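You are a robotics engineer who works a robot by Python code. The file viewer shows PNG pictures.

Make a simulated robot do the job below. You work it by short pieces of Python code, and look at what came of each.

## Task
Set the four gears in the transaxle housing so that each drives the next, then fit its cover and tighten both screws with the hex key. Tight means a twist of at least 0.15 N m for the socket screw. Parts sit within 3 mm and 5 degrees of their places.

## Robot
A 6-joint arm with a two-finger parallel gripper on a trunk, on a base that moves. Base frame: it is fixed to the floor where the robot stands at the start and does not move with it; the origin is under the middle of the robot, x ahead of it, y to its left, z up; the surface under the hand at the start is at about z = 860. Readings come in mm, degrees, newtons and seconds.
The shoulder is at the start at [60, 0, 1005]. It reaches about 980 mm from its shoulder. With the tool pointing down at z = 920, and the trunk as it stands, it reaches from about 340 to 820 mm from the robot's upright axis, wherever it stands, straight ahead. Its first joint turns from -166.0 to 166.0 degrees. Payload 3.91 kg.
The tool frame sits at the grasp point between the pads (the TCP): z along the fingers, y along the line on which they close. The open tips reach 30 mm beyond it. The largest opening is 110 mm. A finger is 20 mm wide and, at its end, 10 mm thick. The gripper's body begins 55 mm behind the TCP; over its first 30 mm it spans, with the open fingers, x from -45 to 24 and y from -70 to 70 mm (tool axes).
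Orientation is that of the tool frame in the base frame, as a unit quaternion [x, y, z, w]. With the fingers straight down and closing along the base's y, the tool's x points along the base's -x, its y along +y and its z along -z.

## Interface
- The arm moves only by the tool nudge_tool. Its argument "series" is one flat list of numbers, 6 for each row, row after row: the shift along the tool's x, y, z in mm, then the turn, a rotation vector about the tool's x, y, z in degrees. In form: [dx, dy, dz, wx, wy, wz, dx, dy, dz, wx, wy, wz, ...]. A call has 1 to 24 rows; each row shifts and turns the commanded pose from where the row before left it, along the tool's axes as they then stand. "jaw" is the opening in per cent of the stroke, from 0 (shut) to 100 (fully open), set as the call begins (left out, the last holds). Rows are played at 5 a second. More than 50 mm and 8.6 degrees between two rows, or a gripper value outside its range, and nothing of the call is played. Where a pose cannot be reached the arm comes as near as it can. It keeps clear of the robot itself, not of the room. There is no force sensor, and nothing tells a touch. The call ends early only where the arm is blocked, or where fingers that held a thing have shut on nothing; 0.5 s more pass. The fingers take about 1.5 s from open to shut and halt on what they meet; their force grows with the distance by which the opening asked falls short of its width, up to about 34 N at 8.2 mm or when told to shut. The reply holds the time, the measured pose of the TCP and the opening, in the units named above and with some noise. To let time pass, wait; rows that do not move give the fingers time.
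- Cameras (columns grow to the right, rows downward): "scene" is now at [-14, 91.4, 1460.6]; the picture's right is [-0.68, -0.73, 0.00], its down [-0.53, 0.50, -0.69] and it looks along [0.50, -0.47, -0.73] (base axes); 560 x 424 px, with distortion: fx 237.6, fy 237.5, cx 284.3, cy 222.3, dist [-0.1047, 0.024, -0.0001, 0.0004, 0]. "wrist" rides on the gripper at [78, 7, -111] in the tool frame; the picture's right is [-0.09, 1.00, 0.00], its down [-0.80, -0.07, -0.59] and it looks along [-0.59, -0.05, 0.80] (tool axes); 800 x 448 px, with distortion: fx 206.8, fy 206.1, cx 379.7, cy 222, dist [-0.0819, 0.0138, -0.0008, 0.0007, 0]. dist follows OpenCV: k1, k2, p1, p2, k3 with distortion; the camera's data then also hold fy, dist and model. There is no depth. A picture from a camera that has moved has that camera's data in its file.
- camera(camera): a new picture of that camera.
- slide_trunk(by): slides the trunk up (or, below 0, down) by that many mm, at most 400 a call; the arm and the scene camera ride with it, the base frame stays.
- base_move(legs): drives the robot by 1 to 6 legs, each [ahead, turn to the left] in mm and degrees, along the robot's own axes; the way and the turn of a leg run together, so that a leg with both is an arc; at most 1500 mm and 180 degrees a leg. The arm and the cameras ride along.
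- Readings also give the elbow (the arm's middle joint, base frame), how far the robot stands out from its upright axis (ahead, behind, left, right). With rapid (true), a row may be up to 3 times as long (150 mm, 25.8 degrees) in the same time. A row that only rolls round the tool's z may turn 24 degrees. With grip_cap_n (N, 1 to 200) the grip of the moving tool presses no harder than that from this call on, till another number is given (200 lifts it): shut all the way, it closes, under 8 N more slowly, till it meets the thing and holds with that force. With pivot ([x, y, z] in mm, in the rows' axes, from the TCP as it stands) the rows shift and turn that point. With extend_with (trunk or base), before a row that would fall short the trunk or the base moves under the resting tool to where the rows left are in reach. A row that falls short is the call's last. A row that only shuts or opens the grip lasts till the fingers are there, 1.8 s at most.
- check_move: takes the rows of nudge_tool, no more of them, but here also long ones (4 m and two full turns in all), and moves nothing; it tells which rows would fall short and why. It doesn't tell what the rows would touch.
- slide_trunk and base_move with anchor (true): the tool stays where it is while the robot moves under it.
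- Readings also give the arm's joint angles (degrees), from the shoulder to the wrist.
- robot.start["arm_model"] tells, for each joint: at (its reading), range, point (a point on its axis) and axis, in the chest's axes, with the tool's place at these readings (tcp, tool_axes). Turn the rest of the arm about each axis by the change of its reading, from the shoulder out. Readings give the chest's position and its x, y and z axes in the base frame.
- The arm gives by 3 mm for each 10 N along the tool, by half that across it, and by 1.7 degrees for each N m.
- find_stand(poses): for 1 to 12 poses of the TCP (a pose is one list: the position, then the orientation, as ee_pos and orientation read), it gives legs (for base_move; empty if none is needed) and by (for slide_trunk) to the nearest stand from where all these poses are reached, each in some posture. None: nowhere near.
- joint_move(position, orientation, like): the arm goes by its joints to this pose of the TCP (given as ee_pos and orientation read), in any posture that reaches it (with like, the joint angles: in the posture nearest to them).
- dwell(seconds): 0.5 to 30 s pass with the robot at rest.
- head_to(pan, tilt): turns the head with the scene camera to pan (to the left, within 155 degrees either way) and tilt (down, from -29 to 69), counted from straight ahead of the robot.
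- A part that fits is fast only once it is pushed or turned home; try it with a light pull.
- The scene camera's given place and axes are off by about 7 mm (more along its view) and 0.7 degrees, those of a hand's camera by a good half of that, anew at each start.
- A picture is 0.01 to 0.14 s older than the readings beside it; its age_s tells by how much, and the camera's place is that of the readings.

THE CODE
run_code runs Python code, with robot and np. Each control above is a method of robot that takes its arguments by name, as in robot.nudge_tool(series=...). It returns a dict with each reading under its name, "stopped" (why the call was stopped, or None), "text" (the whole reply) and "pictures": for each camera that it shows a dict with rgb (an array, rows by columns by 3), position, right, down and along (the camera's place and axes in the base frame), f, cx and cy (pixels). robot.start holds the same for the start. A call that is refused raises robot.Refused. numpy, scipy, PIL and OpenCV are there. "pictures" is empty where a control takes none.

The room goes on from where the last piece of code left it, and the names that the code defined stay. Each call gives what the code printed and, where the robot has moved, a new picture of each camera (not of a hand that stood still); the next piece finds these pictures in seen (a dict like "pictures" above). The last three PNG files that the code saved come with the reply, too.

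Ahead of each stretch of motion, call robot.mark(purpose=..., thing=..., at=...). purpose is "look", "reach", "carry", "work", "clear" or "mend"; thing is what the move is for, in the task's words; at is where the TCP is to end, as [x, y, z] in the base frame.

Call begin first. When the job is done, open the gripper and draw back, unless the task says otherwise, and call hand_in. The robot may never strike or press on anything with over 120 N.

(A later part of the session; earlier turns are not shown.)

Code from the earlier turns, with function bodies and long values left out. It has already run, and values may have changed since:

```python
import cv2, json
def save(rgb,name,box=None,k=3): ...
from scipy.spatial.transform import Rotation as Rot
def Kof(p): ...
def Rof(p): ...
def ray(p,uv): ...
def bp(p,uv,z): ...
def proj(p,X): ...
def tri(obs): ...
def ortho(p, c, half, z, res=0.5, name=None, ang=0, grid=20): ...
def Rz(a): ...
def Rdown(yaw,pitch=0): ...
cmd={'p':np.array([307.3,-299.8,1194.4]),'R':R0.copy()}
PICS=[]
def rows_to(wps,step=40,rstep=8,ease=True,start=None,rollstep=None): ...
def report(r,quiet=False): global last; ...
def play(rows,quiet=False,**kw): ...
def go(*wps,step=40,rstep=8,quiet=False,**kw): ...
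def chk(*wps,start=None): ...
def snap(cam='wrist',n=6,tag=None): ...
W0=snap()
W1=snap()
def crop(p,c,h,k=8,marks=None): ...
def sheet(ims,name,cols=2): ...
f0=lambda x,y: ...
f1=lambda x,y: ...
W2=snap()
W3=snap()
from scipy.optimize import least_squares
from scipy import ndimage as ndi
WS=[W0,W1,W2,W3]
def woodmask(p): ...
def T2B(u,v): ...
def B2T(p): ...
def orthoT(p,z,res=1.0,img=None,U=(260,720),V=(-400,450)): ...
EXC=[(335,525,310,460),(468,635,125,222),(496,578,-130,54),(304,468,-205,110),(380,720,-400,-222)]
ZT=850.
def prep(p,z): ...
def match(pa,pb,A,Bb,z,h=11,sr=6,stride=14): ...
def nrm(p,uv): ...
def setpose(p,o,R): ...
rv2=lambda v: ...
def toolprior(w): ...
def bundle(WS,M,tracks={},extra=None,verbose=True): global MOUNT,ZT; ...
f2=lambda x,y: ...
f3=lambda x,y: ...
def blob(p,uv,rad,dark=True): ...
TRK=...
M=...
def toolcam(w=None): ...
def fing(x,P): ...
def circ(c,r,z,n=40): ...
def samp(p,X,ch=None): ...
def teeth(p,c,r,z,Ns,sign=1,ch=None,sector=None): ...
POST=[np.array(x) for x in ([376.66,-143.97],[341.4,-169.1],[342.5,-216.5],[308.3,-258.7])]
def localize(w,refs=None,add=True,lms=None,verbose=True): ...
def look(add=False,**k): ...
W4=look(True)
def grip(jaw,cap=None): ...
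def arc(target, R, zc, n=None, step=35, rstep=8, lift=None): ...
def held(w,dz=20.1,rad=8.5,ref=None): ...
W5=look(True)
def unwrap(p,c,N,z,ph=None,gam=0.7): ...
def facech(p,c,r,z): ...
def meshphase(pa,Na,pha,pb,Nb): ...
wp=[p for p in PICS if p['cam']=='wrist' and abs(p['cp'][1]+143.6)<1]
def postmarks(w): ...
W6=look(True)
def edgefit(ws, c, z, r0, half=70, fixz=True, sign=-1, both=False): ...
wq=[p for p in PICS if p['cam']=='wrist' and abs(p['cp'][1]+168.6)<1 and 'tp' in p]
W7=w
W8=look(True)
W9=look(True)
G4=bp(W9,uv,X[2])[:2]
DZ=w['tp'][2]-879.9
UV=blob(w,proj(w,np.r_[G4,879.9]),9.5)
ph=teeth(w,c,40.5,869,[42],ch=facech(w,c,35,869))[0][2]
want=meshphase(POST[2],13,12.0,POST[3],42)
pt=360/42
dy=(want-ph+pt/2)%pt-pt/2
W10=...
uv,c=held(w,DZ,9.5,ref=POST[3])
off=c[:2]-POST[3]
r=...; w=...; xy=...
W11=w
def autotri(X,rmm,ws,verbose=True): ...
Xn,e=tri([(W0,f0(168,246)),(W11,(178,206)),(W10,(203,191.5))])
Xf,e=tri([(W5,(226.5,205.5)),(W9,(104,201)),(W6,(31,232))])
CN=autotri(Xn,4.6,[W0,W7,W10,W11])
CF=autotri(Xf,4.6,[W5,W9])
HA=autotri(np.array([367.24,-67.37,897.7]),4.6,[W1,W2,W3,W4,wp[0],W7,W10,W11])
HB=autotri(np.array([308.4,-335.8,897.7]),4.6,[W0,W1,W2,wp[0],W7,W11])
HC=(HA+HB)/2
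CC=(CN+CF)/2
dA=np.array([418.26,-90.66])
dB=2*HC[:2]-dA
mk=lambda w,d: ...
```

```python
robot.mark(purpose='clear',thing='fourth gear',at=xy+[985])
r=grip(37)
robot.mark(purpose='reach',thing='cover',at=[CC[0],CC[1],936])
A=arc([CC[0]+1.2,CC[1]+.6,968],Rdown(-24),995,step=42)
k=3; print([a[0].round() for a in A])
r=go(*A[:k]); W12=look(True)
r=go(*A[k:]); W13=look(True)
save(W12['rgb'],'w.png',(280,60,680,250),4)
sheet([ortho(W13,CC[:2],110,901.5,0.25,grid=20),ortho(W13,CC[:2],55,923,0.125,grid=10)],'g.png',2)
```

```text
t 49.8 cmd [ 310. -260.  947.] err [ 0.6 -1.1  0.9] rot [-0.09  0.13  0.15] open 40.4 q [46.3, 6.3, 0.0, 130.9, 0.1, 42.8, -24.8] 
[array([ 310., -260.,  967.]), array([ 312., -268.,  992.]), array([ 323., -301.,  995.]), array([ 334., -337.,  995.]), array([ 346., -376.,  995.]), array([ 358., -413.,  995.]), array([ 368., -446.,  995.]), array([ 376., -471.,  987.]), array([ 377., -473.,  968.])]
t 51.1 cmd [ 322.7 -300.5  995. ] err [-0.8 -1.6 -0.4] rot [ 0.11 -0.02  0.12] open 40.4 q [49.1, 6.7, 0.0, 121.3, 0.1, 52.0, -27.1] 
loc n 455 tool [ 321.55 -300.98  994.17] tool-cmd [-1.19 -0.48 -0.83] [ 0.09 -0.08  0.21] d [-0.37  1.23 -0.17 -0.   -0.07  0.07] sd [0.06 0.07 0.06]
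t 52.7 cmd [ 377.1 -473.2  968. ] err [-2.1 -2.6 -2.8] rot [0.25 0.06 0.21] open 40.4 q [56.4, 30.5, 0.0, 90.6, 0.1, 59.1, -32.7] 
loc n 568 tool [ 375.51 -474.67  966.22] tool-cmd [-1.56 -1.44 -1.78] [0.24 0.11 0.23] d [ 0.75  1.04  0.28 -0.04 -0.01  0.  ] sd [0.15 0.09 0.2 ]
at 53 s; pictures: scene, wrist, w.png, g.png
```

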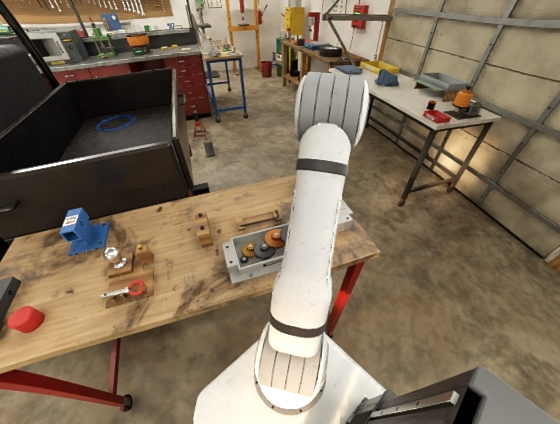

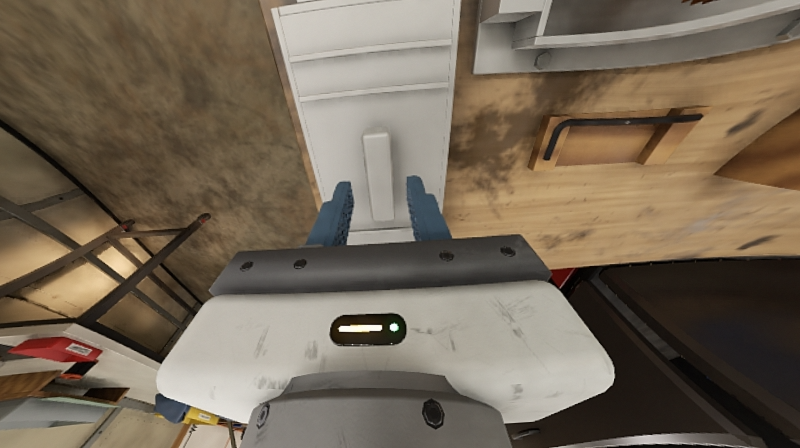

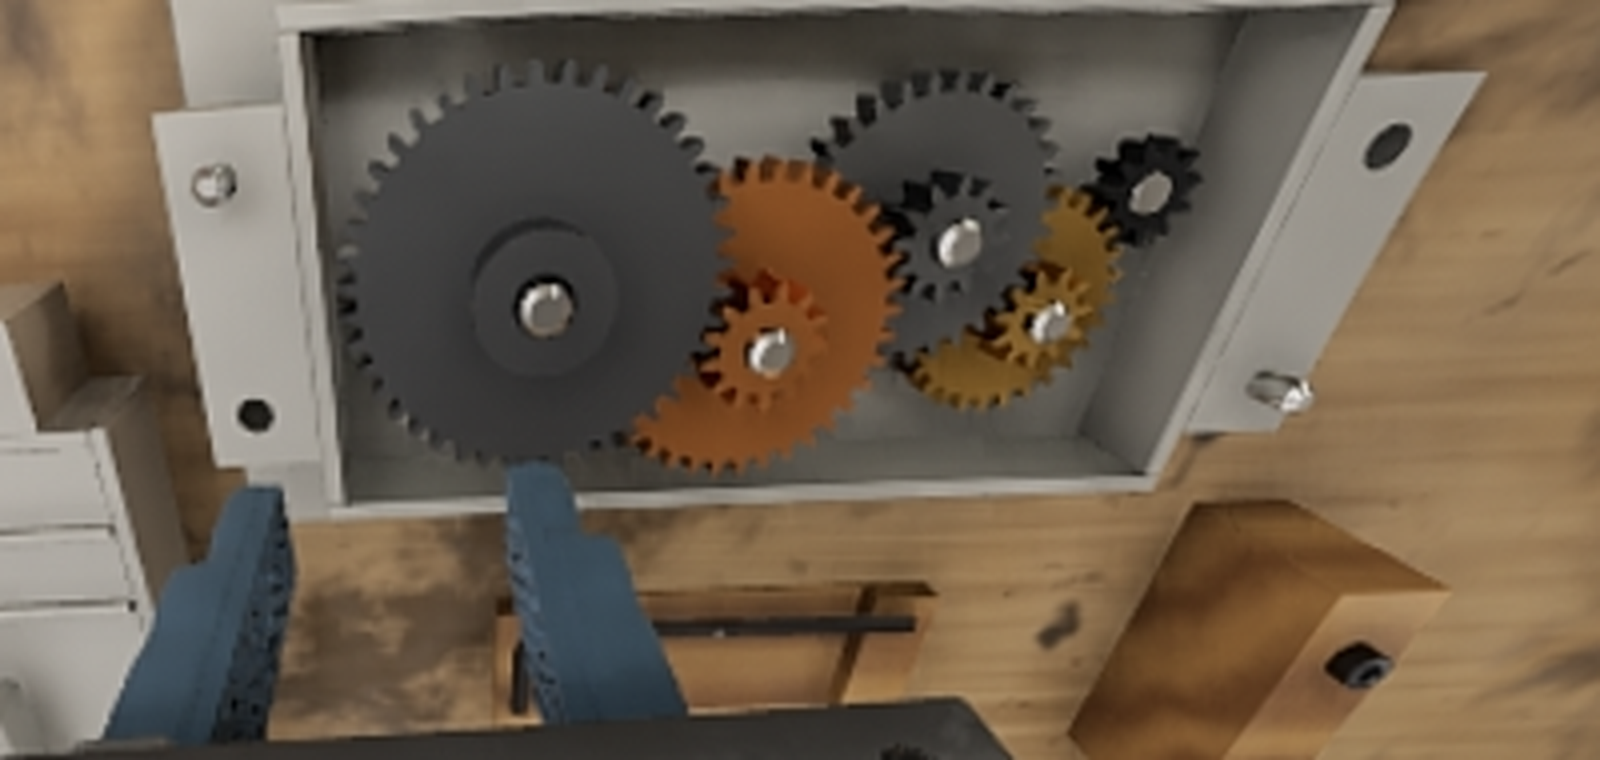

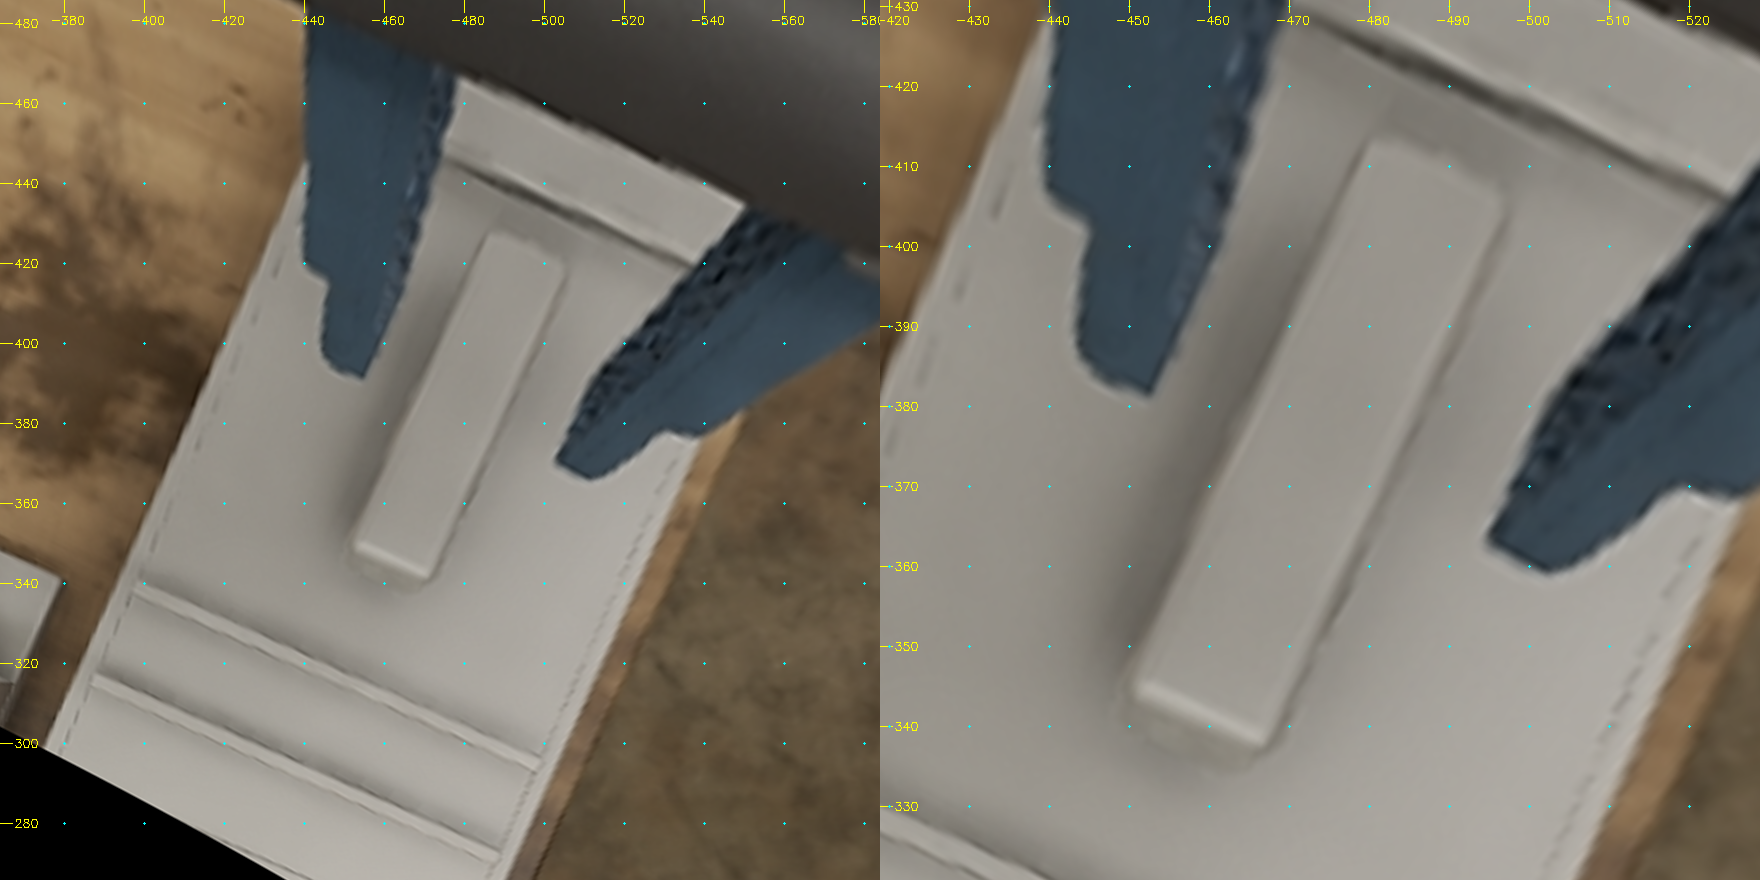

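```python
r=go(([CC[0]+1.4,CC[1]+1.2,944],Rdown(-24.2),13),([CC[0]+1.4,CC[1]+1.2,935.8],None,9))
WA=look(True); print('cover in tool',(WA['tR'].T@(CC-WA['tp'])).round(2))
r=grip(0,200)
WB=look()
def coverpts(C,ang,z):
    L=[[x,y] for x in np.arange(-110,100,10) for y in(-58.5,58.5)]+[[x,y] for x in(-64,-87,64) for y in np.arange(-50,51,10)]
    return np.c_[np.array(L)@Rz(ang)[:2,:2].T+C[:2],np.full(len(L),z)]
sheet([crop(q,(375,120),120,4,proj(q,coverpts(CC,-24.06,901.5))) for q in (WA,WB)],'c.png',2)
```

```text
t 53.7 cmd [ 377.3 -472.6  935.8] err [-0.8 -0.7 -0.8] rot [ 0.16  0.2  -0.17] open 40.4 q [56.3, 32.3, 0.0, 93.0, 0.0, 54.9, -32.0] 
loc n 480 tool [ 375.54 -472.02  934.96] tool-cmd [-1.73  0.61 -0.84] [ 0.19  0.14 -0.09] d [-0.22  0.56  0.26  0.   -0.03  0.01] sd [0.13 0.09 0.21]
cover in tool [-1.16 -1.58 33.43]
t 54.5 cmd [ 377.3 -472.6  935.8] err [-1.9 -0.7 -1.3] rot [ 0.14  0.09 -0.04] open 21.6 q [56.3, 32.3, 0.0, 93.0, 0.0, 54.9, -32.1] 
loc n 555 tool [ 375.22 -472.79  934.68] tool-cmd [-2.05 -0.16 -1.12] [0.11 0.13 0.03] d [-0.04  0.37  0.25 -0.07  0.01  0.02] sd [0.12 0.09 0.19]
at 55 s; pictures: scene, wrist, c.png
```

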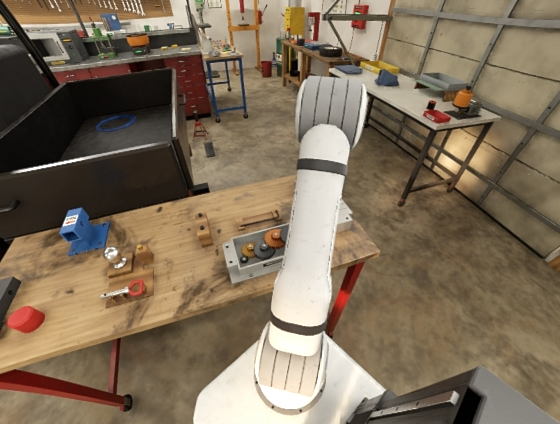

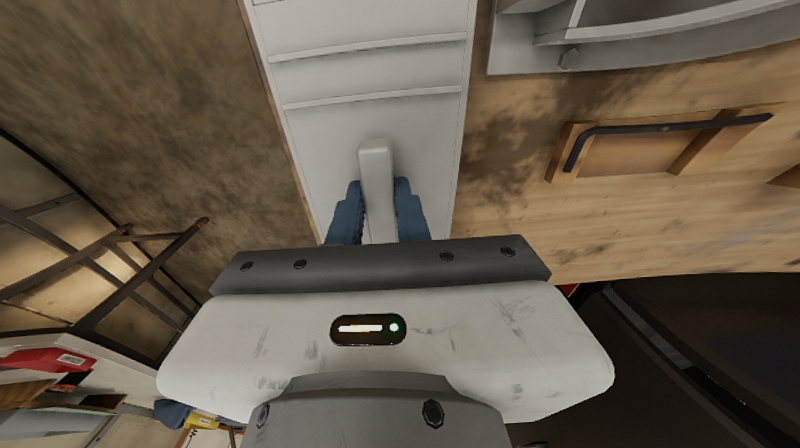

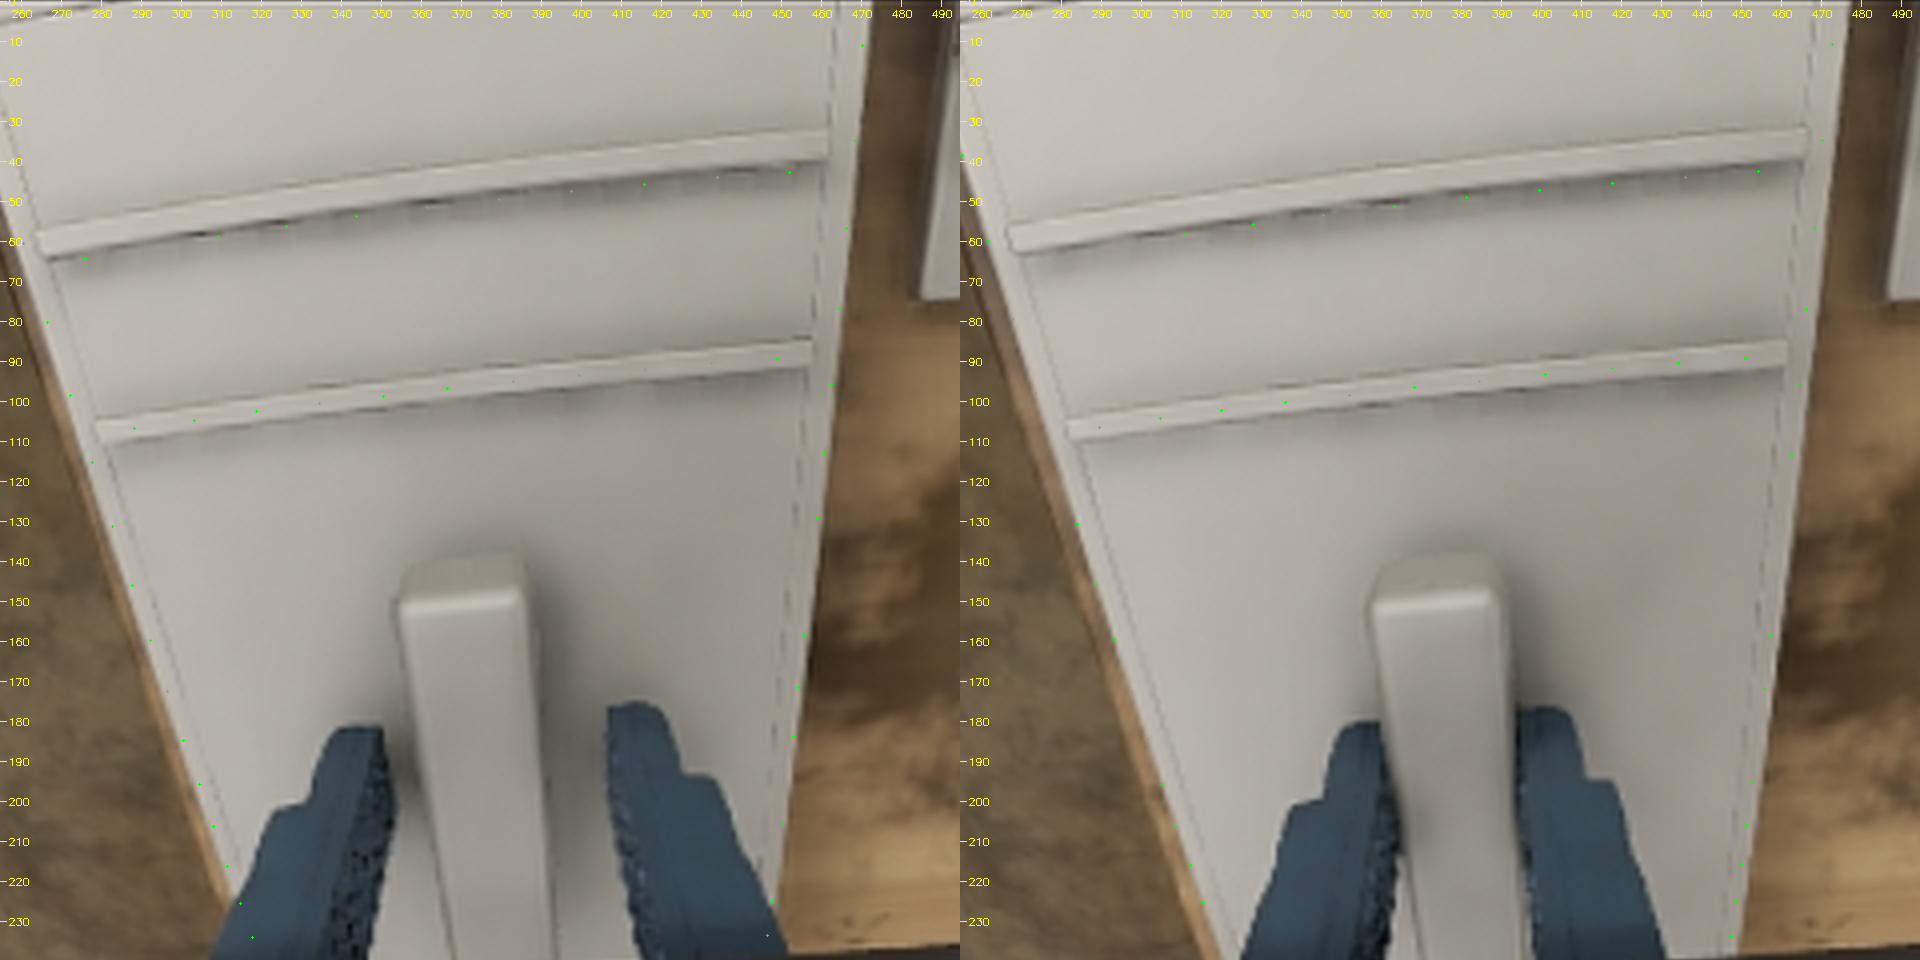

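```python
CANG=-24.06
def edgepos(w,X,n,kind,span=4.0):
    t=np.arange(-span,span+.01,0.05); v=samp(w,X+t[:,None]*n)
    return t,v
def cover_ref(w):
    R=Rz(CANG); F=[]
    for x in np.arange(-90,35,8):
        for sg in(-1,1):
            X=CC+R@[x,sg*59.5,0]; t,v=edgepos(w,X,R@[0,sg,0],0,2.0); g=-np.gradient(ndi.gaussian_filter1d(v,5)); F.append(('e',np.array([x,sg*(59.5+t[g.argmax()]),0]),np.array([0,sg,0.]),None))
    for x0,z0,ys in((-64.3,2.5,np.arange(-44,45,11)),(-89.3,2.5,np.arange(-44,45,11)),(-37.3,21,[-3,3])):
        for y in ys:
            X=np.array([x0,y,z0]); v=np.mean([edgepos(w,CC+R@(X+[0,d,0]),R@[1,0,0],0,4.0)[1] for d in np.linspace(-3,3,7)],0); F.append(('p',X,np.array([1.,0,0]),v))
    return F
CF_=cover_ref(WA)
ys=np.array([f[1] for f in CF_ if f[0]=='e']); print(np.polyfit(ys[0::2,0],ys[0::2,1],1),np.polyfit(ys[1::2,0],ys[1::2,1],1))
def cover_pose(w,p,R,sig=(3,3,0.4,0.3,1,1)):
    p0,Rr=p.copy(),R.copy(); d=np.zeros(6)
    for it in range(3):
        O=[]
        for k,X,n,v in CF_:
            if k=='e':
                t,u=edgepos(w,p+R@X,R@n,0,2.5); g=-np.gradient(ndi.gaussian_filter1d(u,5))
                if g.max()<0.6: continue
                sh=t[g.argmax()]
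            else:
                u=np.mean([edgepos(w,p+R@(X+[0,e,0]),R@n,0,7.0)[1] for e in np.linspace(-3,3,7)],0)
                cc=cv2.matchTemplate(np.gradient(u)[None].astype(np.float32),np.gradient(v)[None].astype(np.float32),cv2.TM_CCOEFF_NORMED)[0]
                if cc.max()<0.6: continue
                sh=cc.argmax()*0.05-3
            a=proj(w,p+R@(X+n*sh)); tg=proj(w,p+R@(X+n*sh+np.cross(n,[0,0,1])))-a; O.append((X,a,np.array([-tg[1],tg[0]])/np.linalg.norm(tg)))
        XX,AA,NN=[np.array(x) for x in zip(*O)]
        so=least_squares(lambda d:np.r_[((proj(w,p0+Rr@d[:3]+XX@(Rr@rv2(d[3:])).T)-AA)*NN).sum(1)/0.3,d/np.array(sig)],d,loss='soft_l1'); d=so.x
        p,R=p0+Rr@d[:3],Rr@rv2(d[3:])
    print('cover',p.round(2),Rot.from_matrix(R).as_euler('xyz',degrees=True).round(2),'change',d.round(2),len(O),np.median(abs(so.fun)).round(2))
    return p,R
pc,Rc_=cover_pose(WB,CC,Rz(CANG),(3,3,0.2,0.1,0.1,1))
inh=(WB['tR'].T@(pc-WB['tp']),WB['tR'].T@Rc_); print(inh[0])
robot.mark(purpose='carry',thing='cover',at=[HC[0],HC[1],974])
YC=-24.2+89.93
tgt=HC[:2]-(Rdown(YC)@inh[0])[:2]
r=go(*arc([tgt[0]+.5,tgt[1]+.5,996],Rdown(YC),1038,step=28,rstep=8))
w=look(); pc,Rc_=cover_pose(w,w['tp']+w['tR']@inh[0],w['tR']@inh[1]); print('want',HC[:2],CANG+89.93)
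```

```text
[  0.00472426 -59.44577206] [-0.00027574 59.27922794]
cover [ 376.31 -472.95  901.51] [  0.01  -0.01 -24.07] change [ 0.04  0.99 -0.02  0.01 -0.01 -0.01] 52 0.39
[-1.14924241  0.27363493 33.17105338]
t 58.7 cmd [ 338.1 -202.3  996. ] err [ 0.4 -0.8 -1.6] rot [-0.16  0.03 -0.07] open 21.6 q [36.0, -0.7, 0.0, 130.0, -0.3, 50.7, -101.4] 
loc n 600 tool [ 337.69 -203.66  995.22] tool-cmd [-0.4  -1.36 -0.78] [-0.2   0.19 -0.1 ] d [ 0.04 -0.51  0.1  -0.01  0.04 -0.01] sd [0.16 0.19 0.24]
cover [ 337.87 -202.71  962.35] [ 0.04 -0.33 65.52] change [-0.06 -0.1   0.3  -0.   -0.42 -0.2 ] 52 0.52
want [ 337.81138186 -201.63840095] 65.87
at 59 s; pictures: scene, wrist
```

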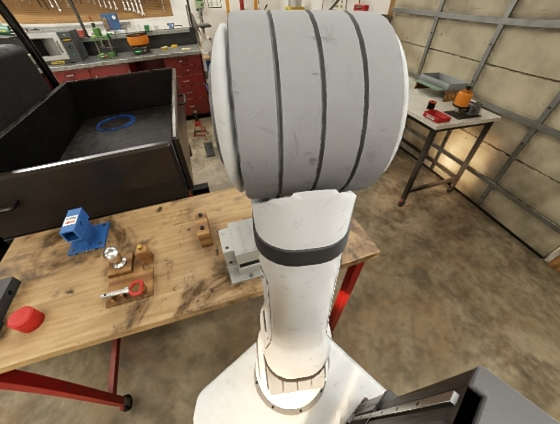

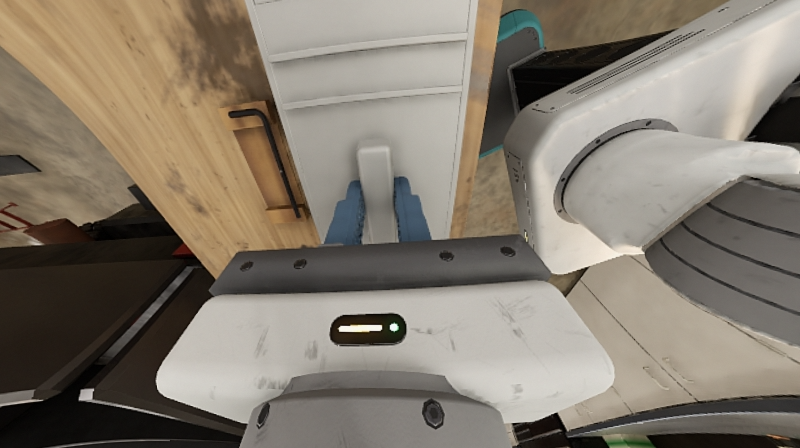

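```python
inh=(w['tR'].T@(pc-w['tp']),w['tR'].T@Rc_)
xy=list(cmd['p'][:2]+[-0.1,0.9]); YC+=0.3
r=go((xy+[991],Rdown(YC),3))
w=look(); pc,Rc_=cover_pose(w,w['tp']+w['tR']@inh[0],w['tR']@inh[1])
off=pc[:2]-HC[:2]; dy=Rot.from_matrix(Rc_).as_euler('xyz',degrees=True)[2]-65.87; print(off,dy)
if np.linalg.norm(off)<1.3 and abs(dy)<0.4:
    xy=list(np.array(xy)-0.8*off); YC-=0.7*dy
    r=go((xy+[988],Rdown(YC),3),(xy+[981],None,2.5))
    w=look(); pc,Rc_=cover_pose(w,w['tp']+w['tR']@inh[0],w['tR']@inh[1])
```

```text
t 59.5 cmd [ 338.  -201.4  991. ] err [1.1 0.5 0. ] rot [-0.16  0.03 -0.02] open 21.6 q [35.8, -0.3, 0.0, 130.3, -0.3, 49.9, -101.7] 
loc n 590 tool [ 338.53 -202.33  990.37] tool-cmd [ 0.54 -0.93 -0.63] [-0.23  0.2   0.02] d [-0.59 -0.96  0.04 -0.05  0.1   0.01] sd [0.16 0.19 0.24]
cover [ 338.73 -201.41  957.6 ] [ 0.06 -0.42 65.93] change [ 0.   -0.04  0.1   0.02 -0.12 -0.  ] 52 0.43
[0.91926761 0.22917006] 0.06456257161136136
t 60.8 cmd [ 337.3 -201.6  981. ] err [-0.6 -1.5 -0.9] rot [-0.25 -0.03 -0.07] open 21.6 q [36.1, 0.6, 0.0, 131.2, -0.2, 48.1, -101.9] 
loc n 597 tool [ 336.85 -203.42  980.71] tool-cmd [-0.4  -1.84 -0.29] [-0.2   0.15  0.03] d [ 0.45 -0.56  0.31 -0.04  0.08  0.06] sd [0.15 0.18 0.23]
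cover [ 337.06 -202.47  947.89] [ 0.02 -0.45 65.91] change [ 0.01 -0.01  0.06  0.01 -0.1  -0.01] 52 0.4
at 61 s; pictures: scene, wrist
```

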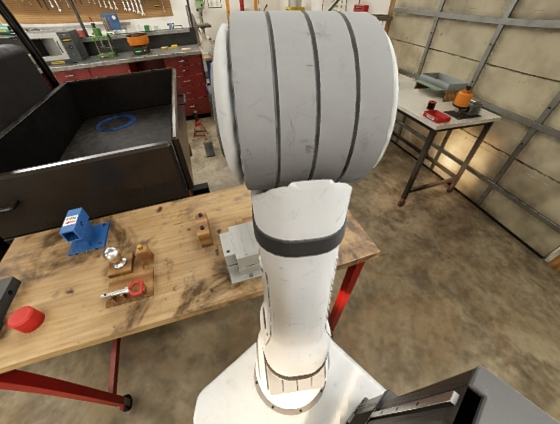

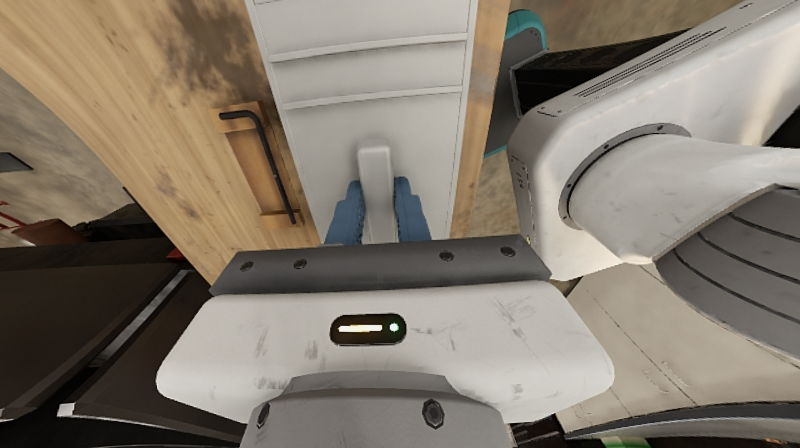

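```python
xy=list(np.array(xy)+[.4,.4])
r=go((xy+[970.5],None,2.7))
w=look(); pc,Rc_=cover_pose(w,w['tp']+w['tR']@inh[0],w['tR']@inh[1])
sheet([crop(W6,(398,36),30,12),crop(W12,(619,226),20,18),crop(W11,(600,287),30,12),crop(wq[2],(585,285),30,12)],'c.png',2)
```

```text
t 61.8 cmd [ 337.7 -201.2  970.5] err [ 1.1 -0.6  3.6] rot [-0.25 -0.03 -0.07] open 21.6 q [35.9, 1.2, 0.0, 131.7, -0.3, 47.0, -101.7] 
loc n 577 tool [ 337.72 -202.46  974.66] tool-cmd [ 0.07 -1.27  4.16] [-0.29  0.14 -0.04] d [-0.74 -0.74  0.44 -0.05  0.08  0.01] sd [0.15 0.18 0.24]
cover [ 337.96 -201.55  941.79] [-0.02 -0.32 65.82] change [ 0.01 -0.03 -0.    0.02 -0.05 -0.01] 52 0.39
at 62 s; pictures: scene, wrist, c.png
```

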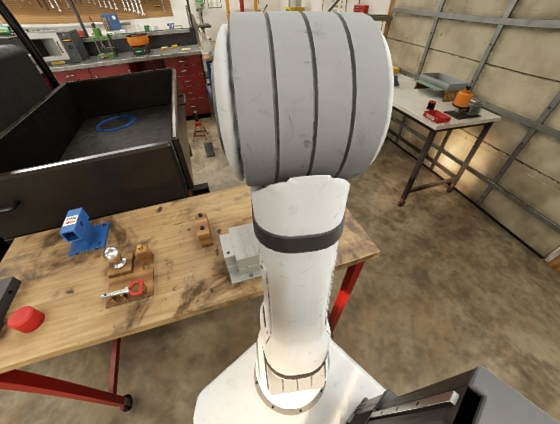

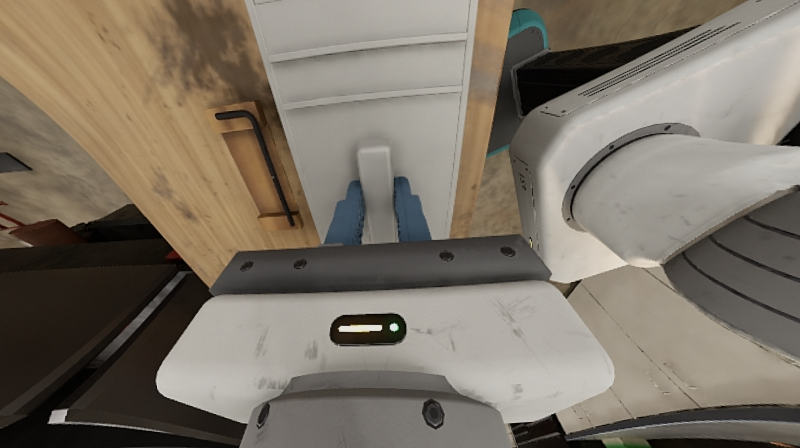

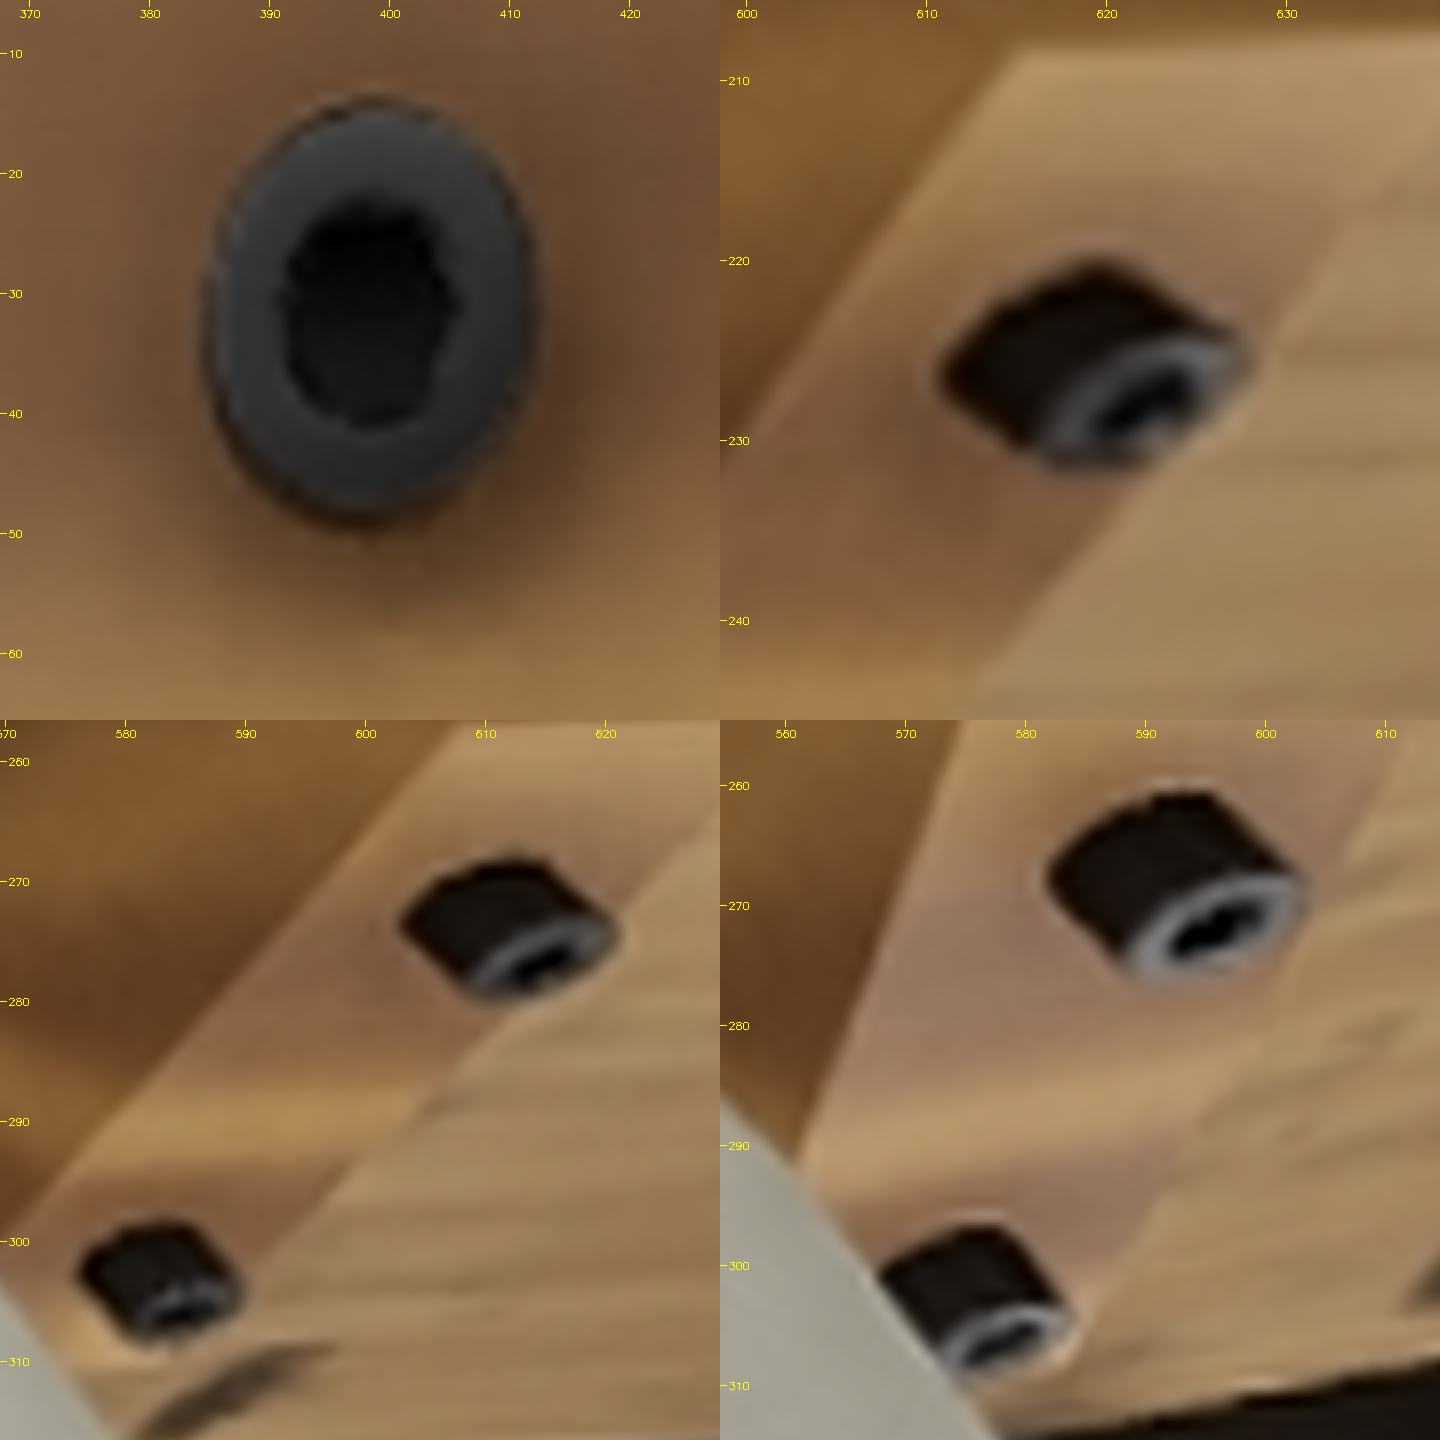

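```python
SC1,e=tri([(W12,(622.3,227.9)),(W11,(614.7,276.3)),(wq[2],(595.7,272)),(W1,f1(1236,569))]); print(SC1,e)
SC2,e=tri([(W6,(398.2,31.6)),(W11,(584.7,305.8)),(wq[2],(578.2,306.9))]); print(SC2,e)
for q in (W6,): print(edgefit([q],SC2[:2],SC2[2],6.5,180,sign=1))
bl,e=tri([(W12,(615,208.3)),(W1,f1(1192,497))]); print('block corner',bl,e)
def zoomkey(w,X,h=14,k=14): return crop(dict(w,rgb=(255*(w['rgb']/255)**0.6).astype(np.uint8)),proj(w,X),h,k,proj(w,X))
KE,e=tri([(W8,(440.5,144.2)),(W13,(702,117)),(WB,(772,115)),(w,(294,223))]); print('long end',KE,e)
KS,e=tri([(W8,(318.5,182)),(W13,(546,159)),(WB,(566,171)),(w,(217,116))]); print('short end',KS,e)
WC=w
sheet([zoomkey(q,X) for X in (KE,KS) for q in (W8,W13,WB,WC)],'k.png',4)
sheet([ortho(q,(455,-245),85,KE[2],0.2,grid=20) for q in (W8,WC)],'g.png',2)
```

```text
[515.70308479 -69.42020418 926.14172771] [array([-0.1, -0.2]), array([0.3, 0.3]), array([-0.4, -0.2]), array([0.1, 0.1])]
[571.84993464 -93.34686711 925.4752209 ] [array([0., 0.]), array([0.3, 0.4]), array([-0.5, -0.4])]
(array([572.13, -93.47,   6.83]), 46, 0.07)
block corner [486.3402809  -76.09118021 918.40182359] [array([ 0.2, -0.1]), array([-0.1,  0.1])]
long end [ 478.56903225 -181.23983856  875.09658445] [array([-1. , -0.7]), array([-1.5, -1.4]), array([-3. ,  0.5]), array([-1.2,  2.3])]
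short end [ 454.8515165  -319.50811956  872.93284896] [array([-0.1, -0.3]), array([-0.3,  0. ]), array([0.1, 0.1]), array([-0.2,  0.4])]
at 62 s; pictures: k.png, g.png
```

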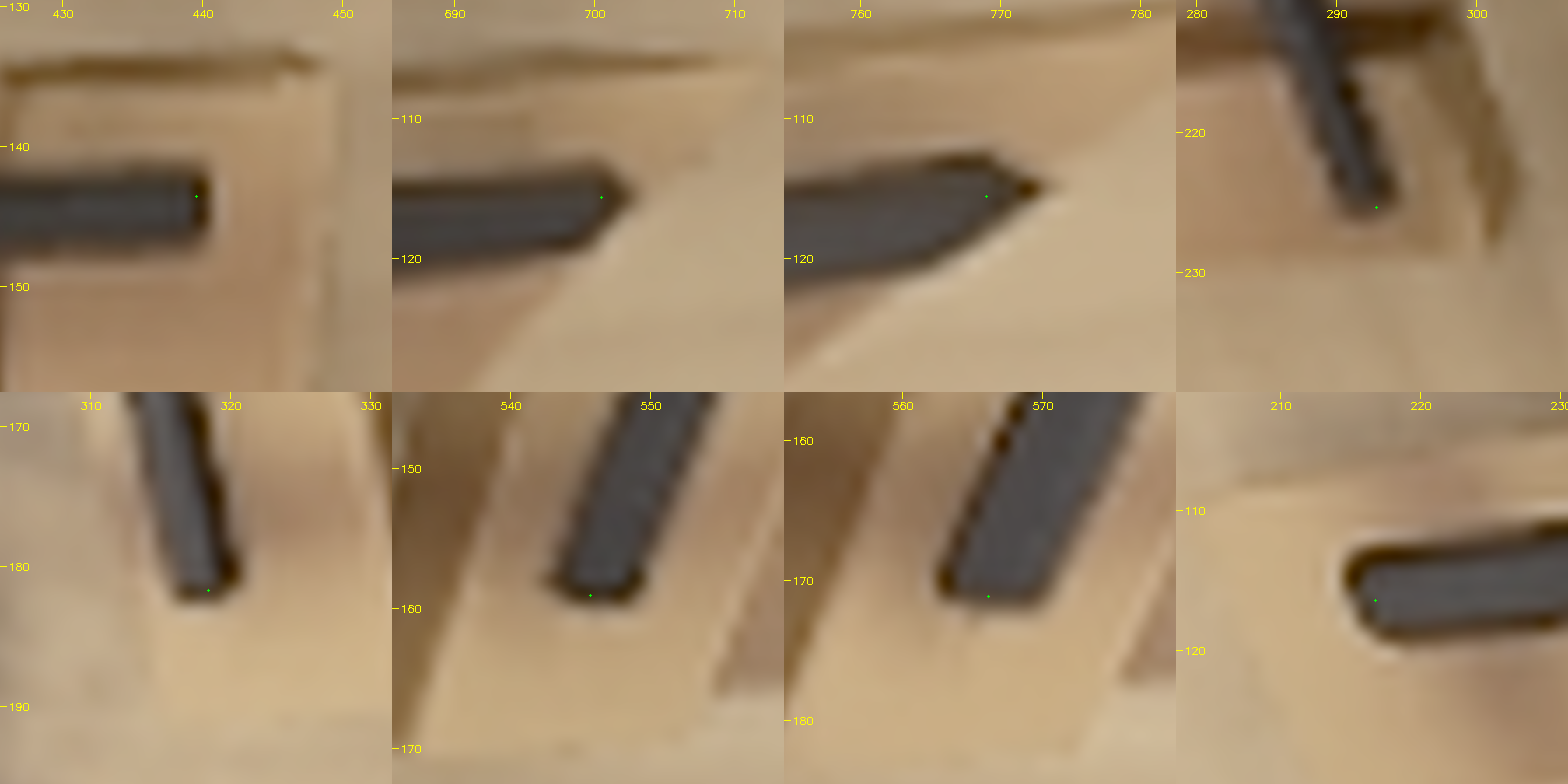

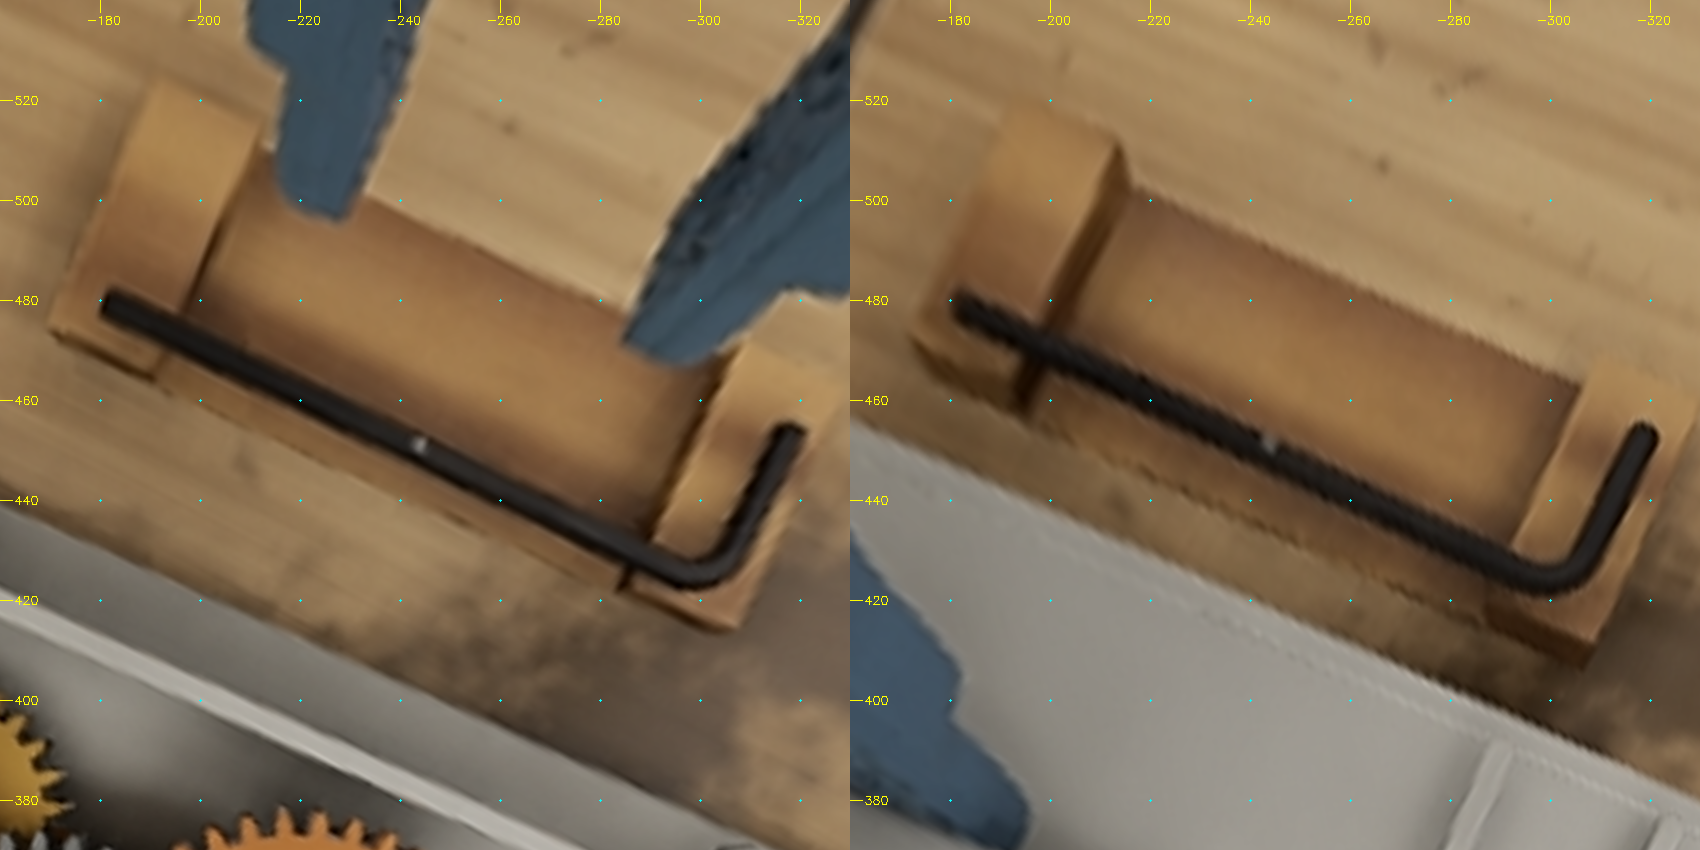

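```python
robot.mark(purpose='clear',thing='cover',at=xy+[1005])
r=grip(30)
EXC2=[(335,525,310,460),(468,635,105,222),(496,578,-130,54),(304,468,-205,110)]
EXC1=list(EXC)
for q in WS: q['exc']=EXC1
EXC=EXC2
robot.mark(purpose='reach',thing='first screw',at=[SC1[0],SC1[1],950])
r=go(*arc([SC1[0]+.3,SC1[1]+.8,972],Rdown(100),1012,step=42))
w=look(True); W14=w
print(edgefit([w],SC1[:2],926,6.8,180,both=True))
sheet([crop(dict(w,rgb=(255*(w['rgb']/255)**0.6).astype(np.uint8)),proj(w,SC1),24,16,proj(w,np.vstack([circ(SC1,6.7,926),circ(SC1,6.7,918)])))],'c.png',1)
```

```text
t 62.6 cmd [ 337.7 -201.2  970.5] err [-0.5  0.4  3.5] rot [-0.06  0.1  -0.07] open 32.8 q [36.0, 1.3, 0.0, 131.8, -0.1, 47.0, -102.0] 
t 64.8 cmd [516.  -68.6 972. ] err [ 1.6 -0.3  0.1] rot [ 0.16  0.01 -0.18] open 32.9 q [8.7, 16.5, 0.0, 111.9, 0.2, 51.5, -108.6] 
loc n 430 tool [518.11 -70.3  972.  ] tool-cmd [ 2.11 -1.68  0.  ] [ 0.07 -0.01 -0.13] d [-0.01 -1.03 -0.11 -0.01 -0.06  0.06] sd [0.1  0.12 0.08]
(array([516.93, -69.55,   6.64]), 46, 0.2)
at 65 s; pictures: scene, wrist, c.png
```

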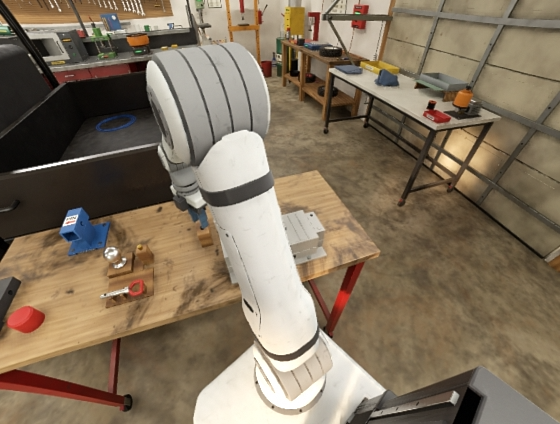

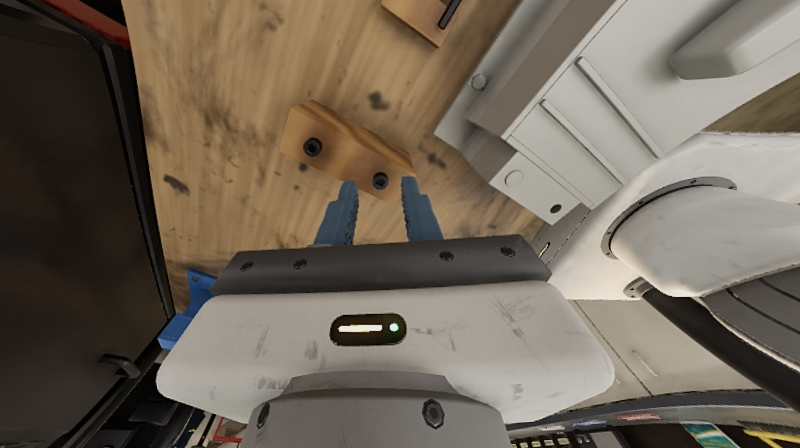

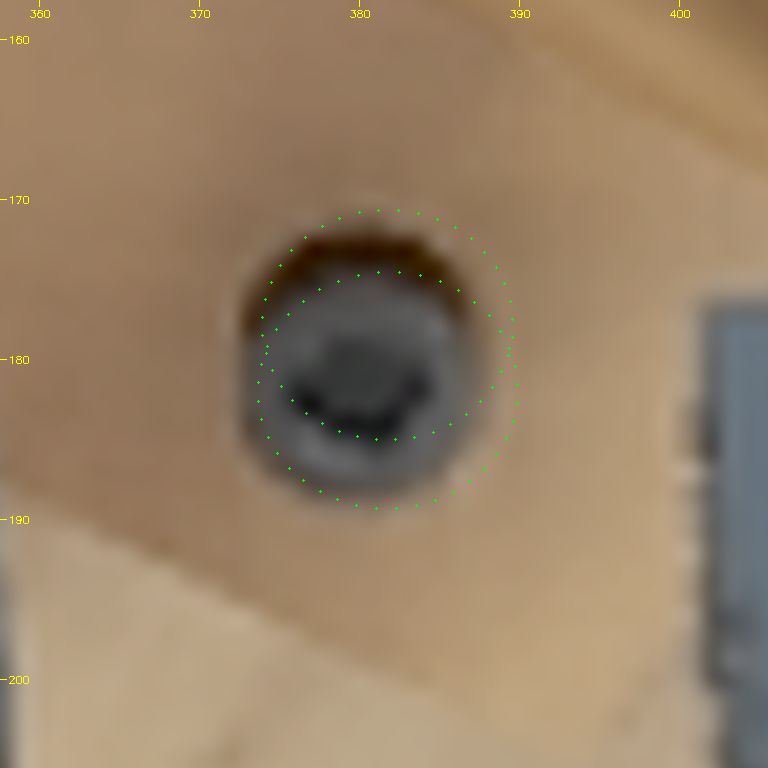

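```python
M2={k:(v if len(v)<=30 else [v[i] for i in np.linspace(0,len(v)-1,30).astype(int)]) for k,v in M.items()}
bundle(WS,M2,TRK,fing)
PR=[prep(q,ZT) for q in WS]
for q in [wp[0],W7,W10,W11,wq[2],WB]: q['exc']=EXC1; localize(q,add=False,verbose=False)
localize(WC,add=False)
HA=autotri(HA,4.6,[W1,W2,W3,W4,wp[0],W7,W10,W11]); HB=autotri(HB,4.6,[W0,W1,W2,wp[0],W7,W11])
g=lambda q:dict(q,rgb=(255*(q['rgb']/255)**0.7).astype(np.uint8))
sheet([crop(g(W14),(345,155),76,6),crop(g(W6),(400,76),76,6)],'c.png',2)
print(bp(W14,blob(W14,(556,208),7),941.6))
```

```text
mount [-3.72  1.04  0.24  0.33 -0.18 -0.04] sd [0.22 0.17 0.47 0.02 0.03 0.04 0.5 ] zt 857.82 rms 0.26 5068
0 [ 0.01 -0.22  0.4   0.09 -0.01 -0.03] tool-cmd [-0.06 -0.15 -0.16] [ 0.08 -0.    0.01]
1 [ 0.13 -0.24  0.39 -0.03 -0.03  0.02] tool-cmd [-0.75 -1.21 -0.38] [-0.03  0.05 -0.02]
2 [-0.26  0.42  0.46 -0.02  0.03  0.01] tool-cmd [ 1.   -0.83 -0.36] [ 0.01  0.18 -0.01]
3 [ 0.04  0.27 -0.69 -0.    0.03  0.  ] tool-cmd [ 0.41 -0.9  -0.43] [-0.13  0.23 -0.03]
4 [ 0.37 -0.65  0.48  0.02 -0.02  0.01] tool-cmd [ 0.18 -1.09 -0.14] [-0.07  0.33  0.01]
5 [ 0.02 -0.07 -0.17 -0.01 -0.   -0.06] tool-cmd [ 0.16 -1.52 -0.61] [-0.19  0.16  0.16]
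6 [-0.86  0.87 -0.53 -0.03  0.03  0.02] tool-cmd [ 0.41 -1.11 -0.77] [-0.03  0.02 -0.22]
7 [-0.07  0.35 -0.32  0.06 -0.01 -0.  ] tool-cmd [ 0.09 -0.15  0.87] [-0.   0.1 -0. ]
8 [ 0.28 -0.17 -0.23 -0.04  0.03 -0.04] tool-cmd [-0.19  0.78 -0.14] [ 0.01  0.12 -0.3 ]
9 [ 0.09  0.01 -0.62 -0.03  0.08 -0.05] tool-cmd [-0.28 -1.29 -0.37] [0.08 0.19 0.2 ]
10 [ 0.23 -0.29 -0.14  0.01 -0.01 -0.04] tool-cmd [-1.22 -0.03 -0.92] [0.02 0.07 0.31]
11 [-0.73 -0.04  0.62  0.    0.03  0.01] tool-cmd [-0.13 -0.59 -0.62] [ 0.    0.02 -0.19]
12 [-0.31  0.69 -0.14  0.03 -0.06  0.08] tool-cmd [-1.13 -1.01 -0.81] [ 0.12 -0.07  0.22]
13 [ 0.95 -0.05  0.41 -0.02 -0.02 -0.01] tool-cmd [-1.37 -2.53 -1.65] [0.26 0.1  0.21]
14 [ 0.03 -0.51  0.26  0.01 -0.04 -0.  ] tool-cmd [-1.49 -0.47 -0.84] [ 0.2   0.13 -0.1 ]
15 [ 0.1  -0.37 -0.2  -0.03 -0.04  0.08] tool-cmd [ 2.22 -1.02 -0.09] [ 0.06  0.01 -0.11]
loc n 590 tool [ 337.43 -202.37  974.64] tool-cmd [-0.23 -1.19  4.14] [-0.31  0.16 -0.04] d [-1.03 -0.65  0.42 -0.08  0.11  0.02] sd [0.15 0.18 0.24]
[366.89 -67.15 897.62] [-0.1  0.   0.1 -0.   0.   0.  -0.1 -0.2 -0.   0.2  0.  -0.   0.1 -0.1
 -0.   0. ]
[ 308.16 -336.45  897.58] [-0.  -0.  -0.   0.   0.  -0.1 -0.  -0.   0.   0.   0.   0.1]
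[367.21770305 -66.92887806 941.6       ]
at 65 s; pictures: c.png
```

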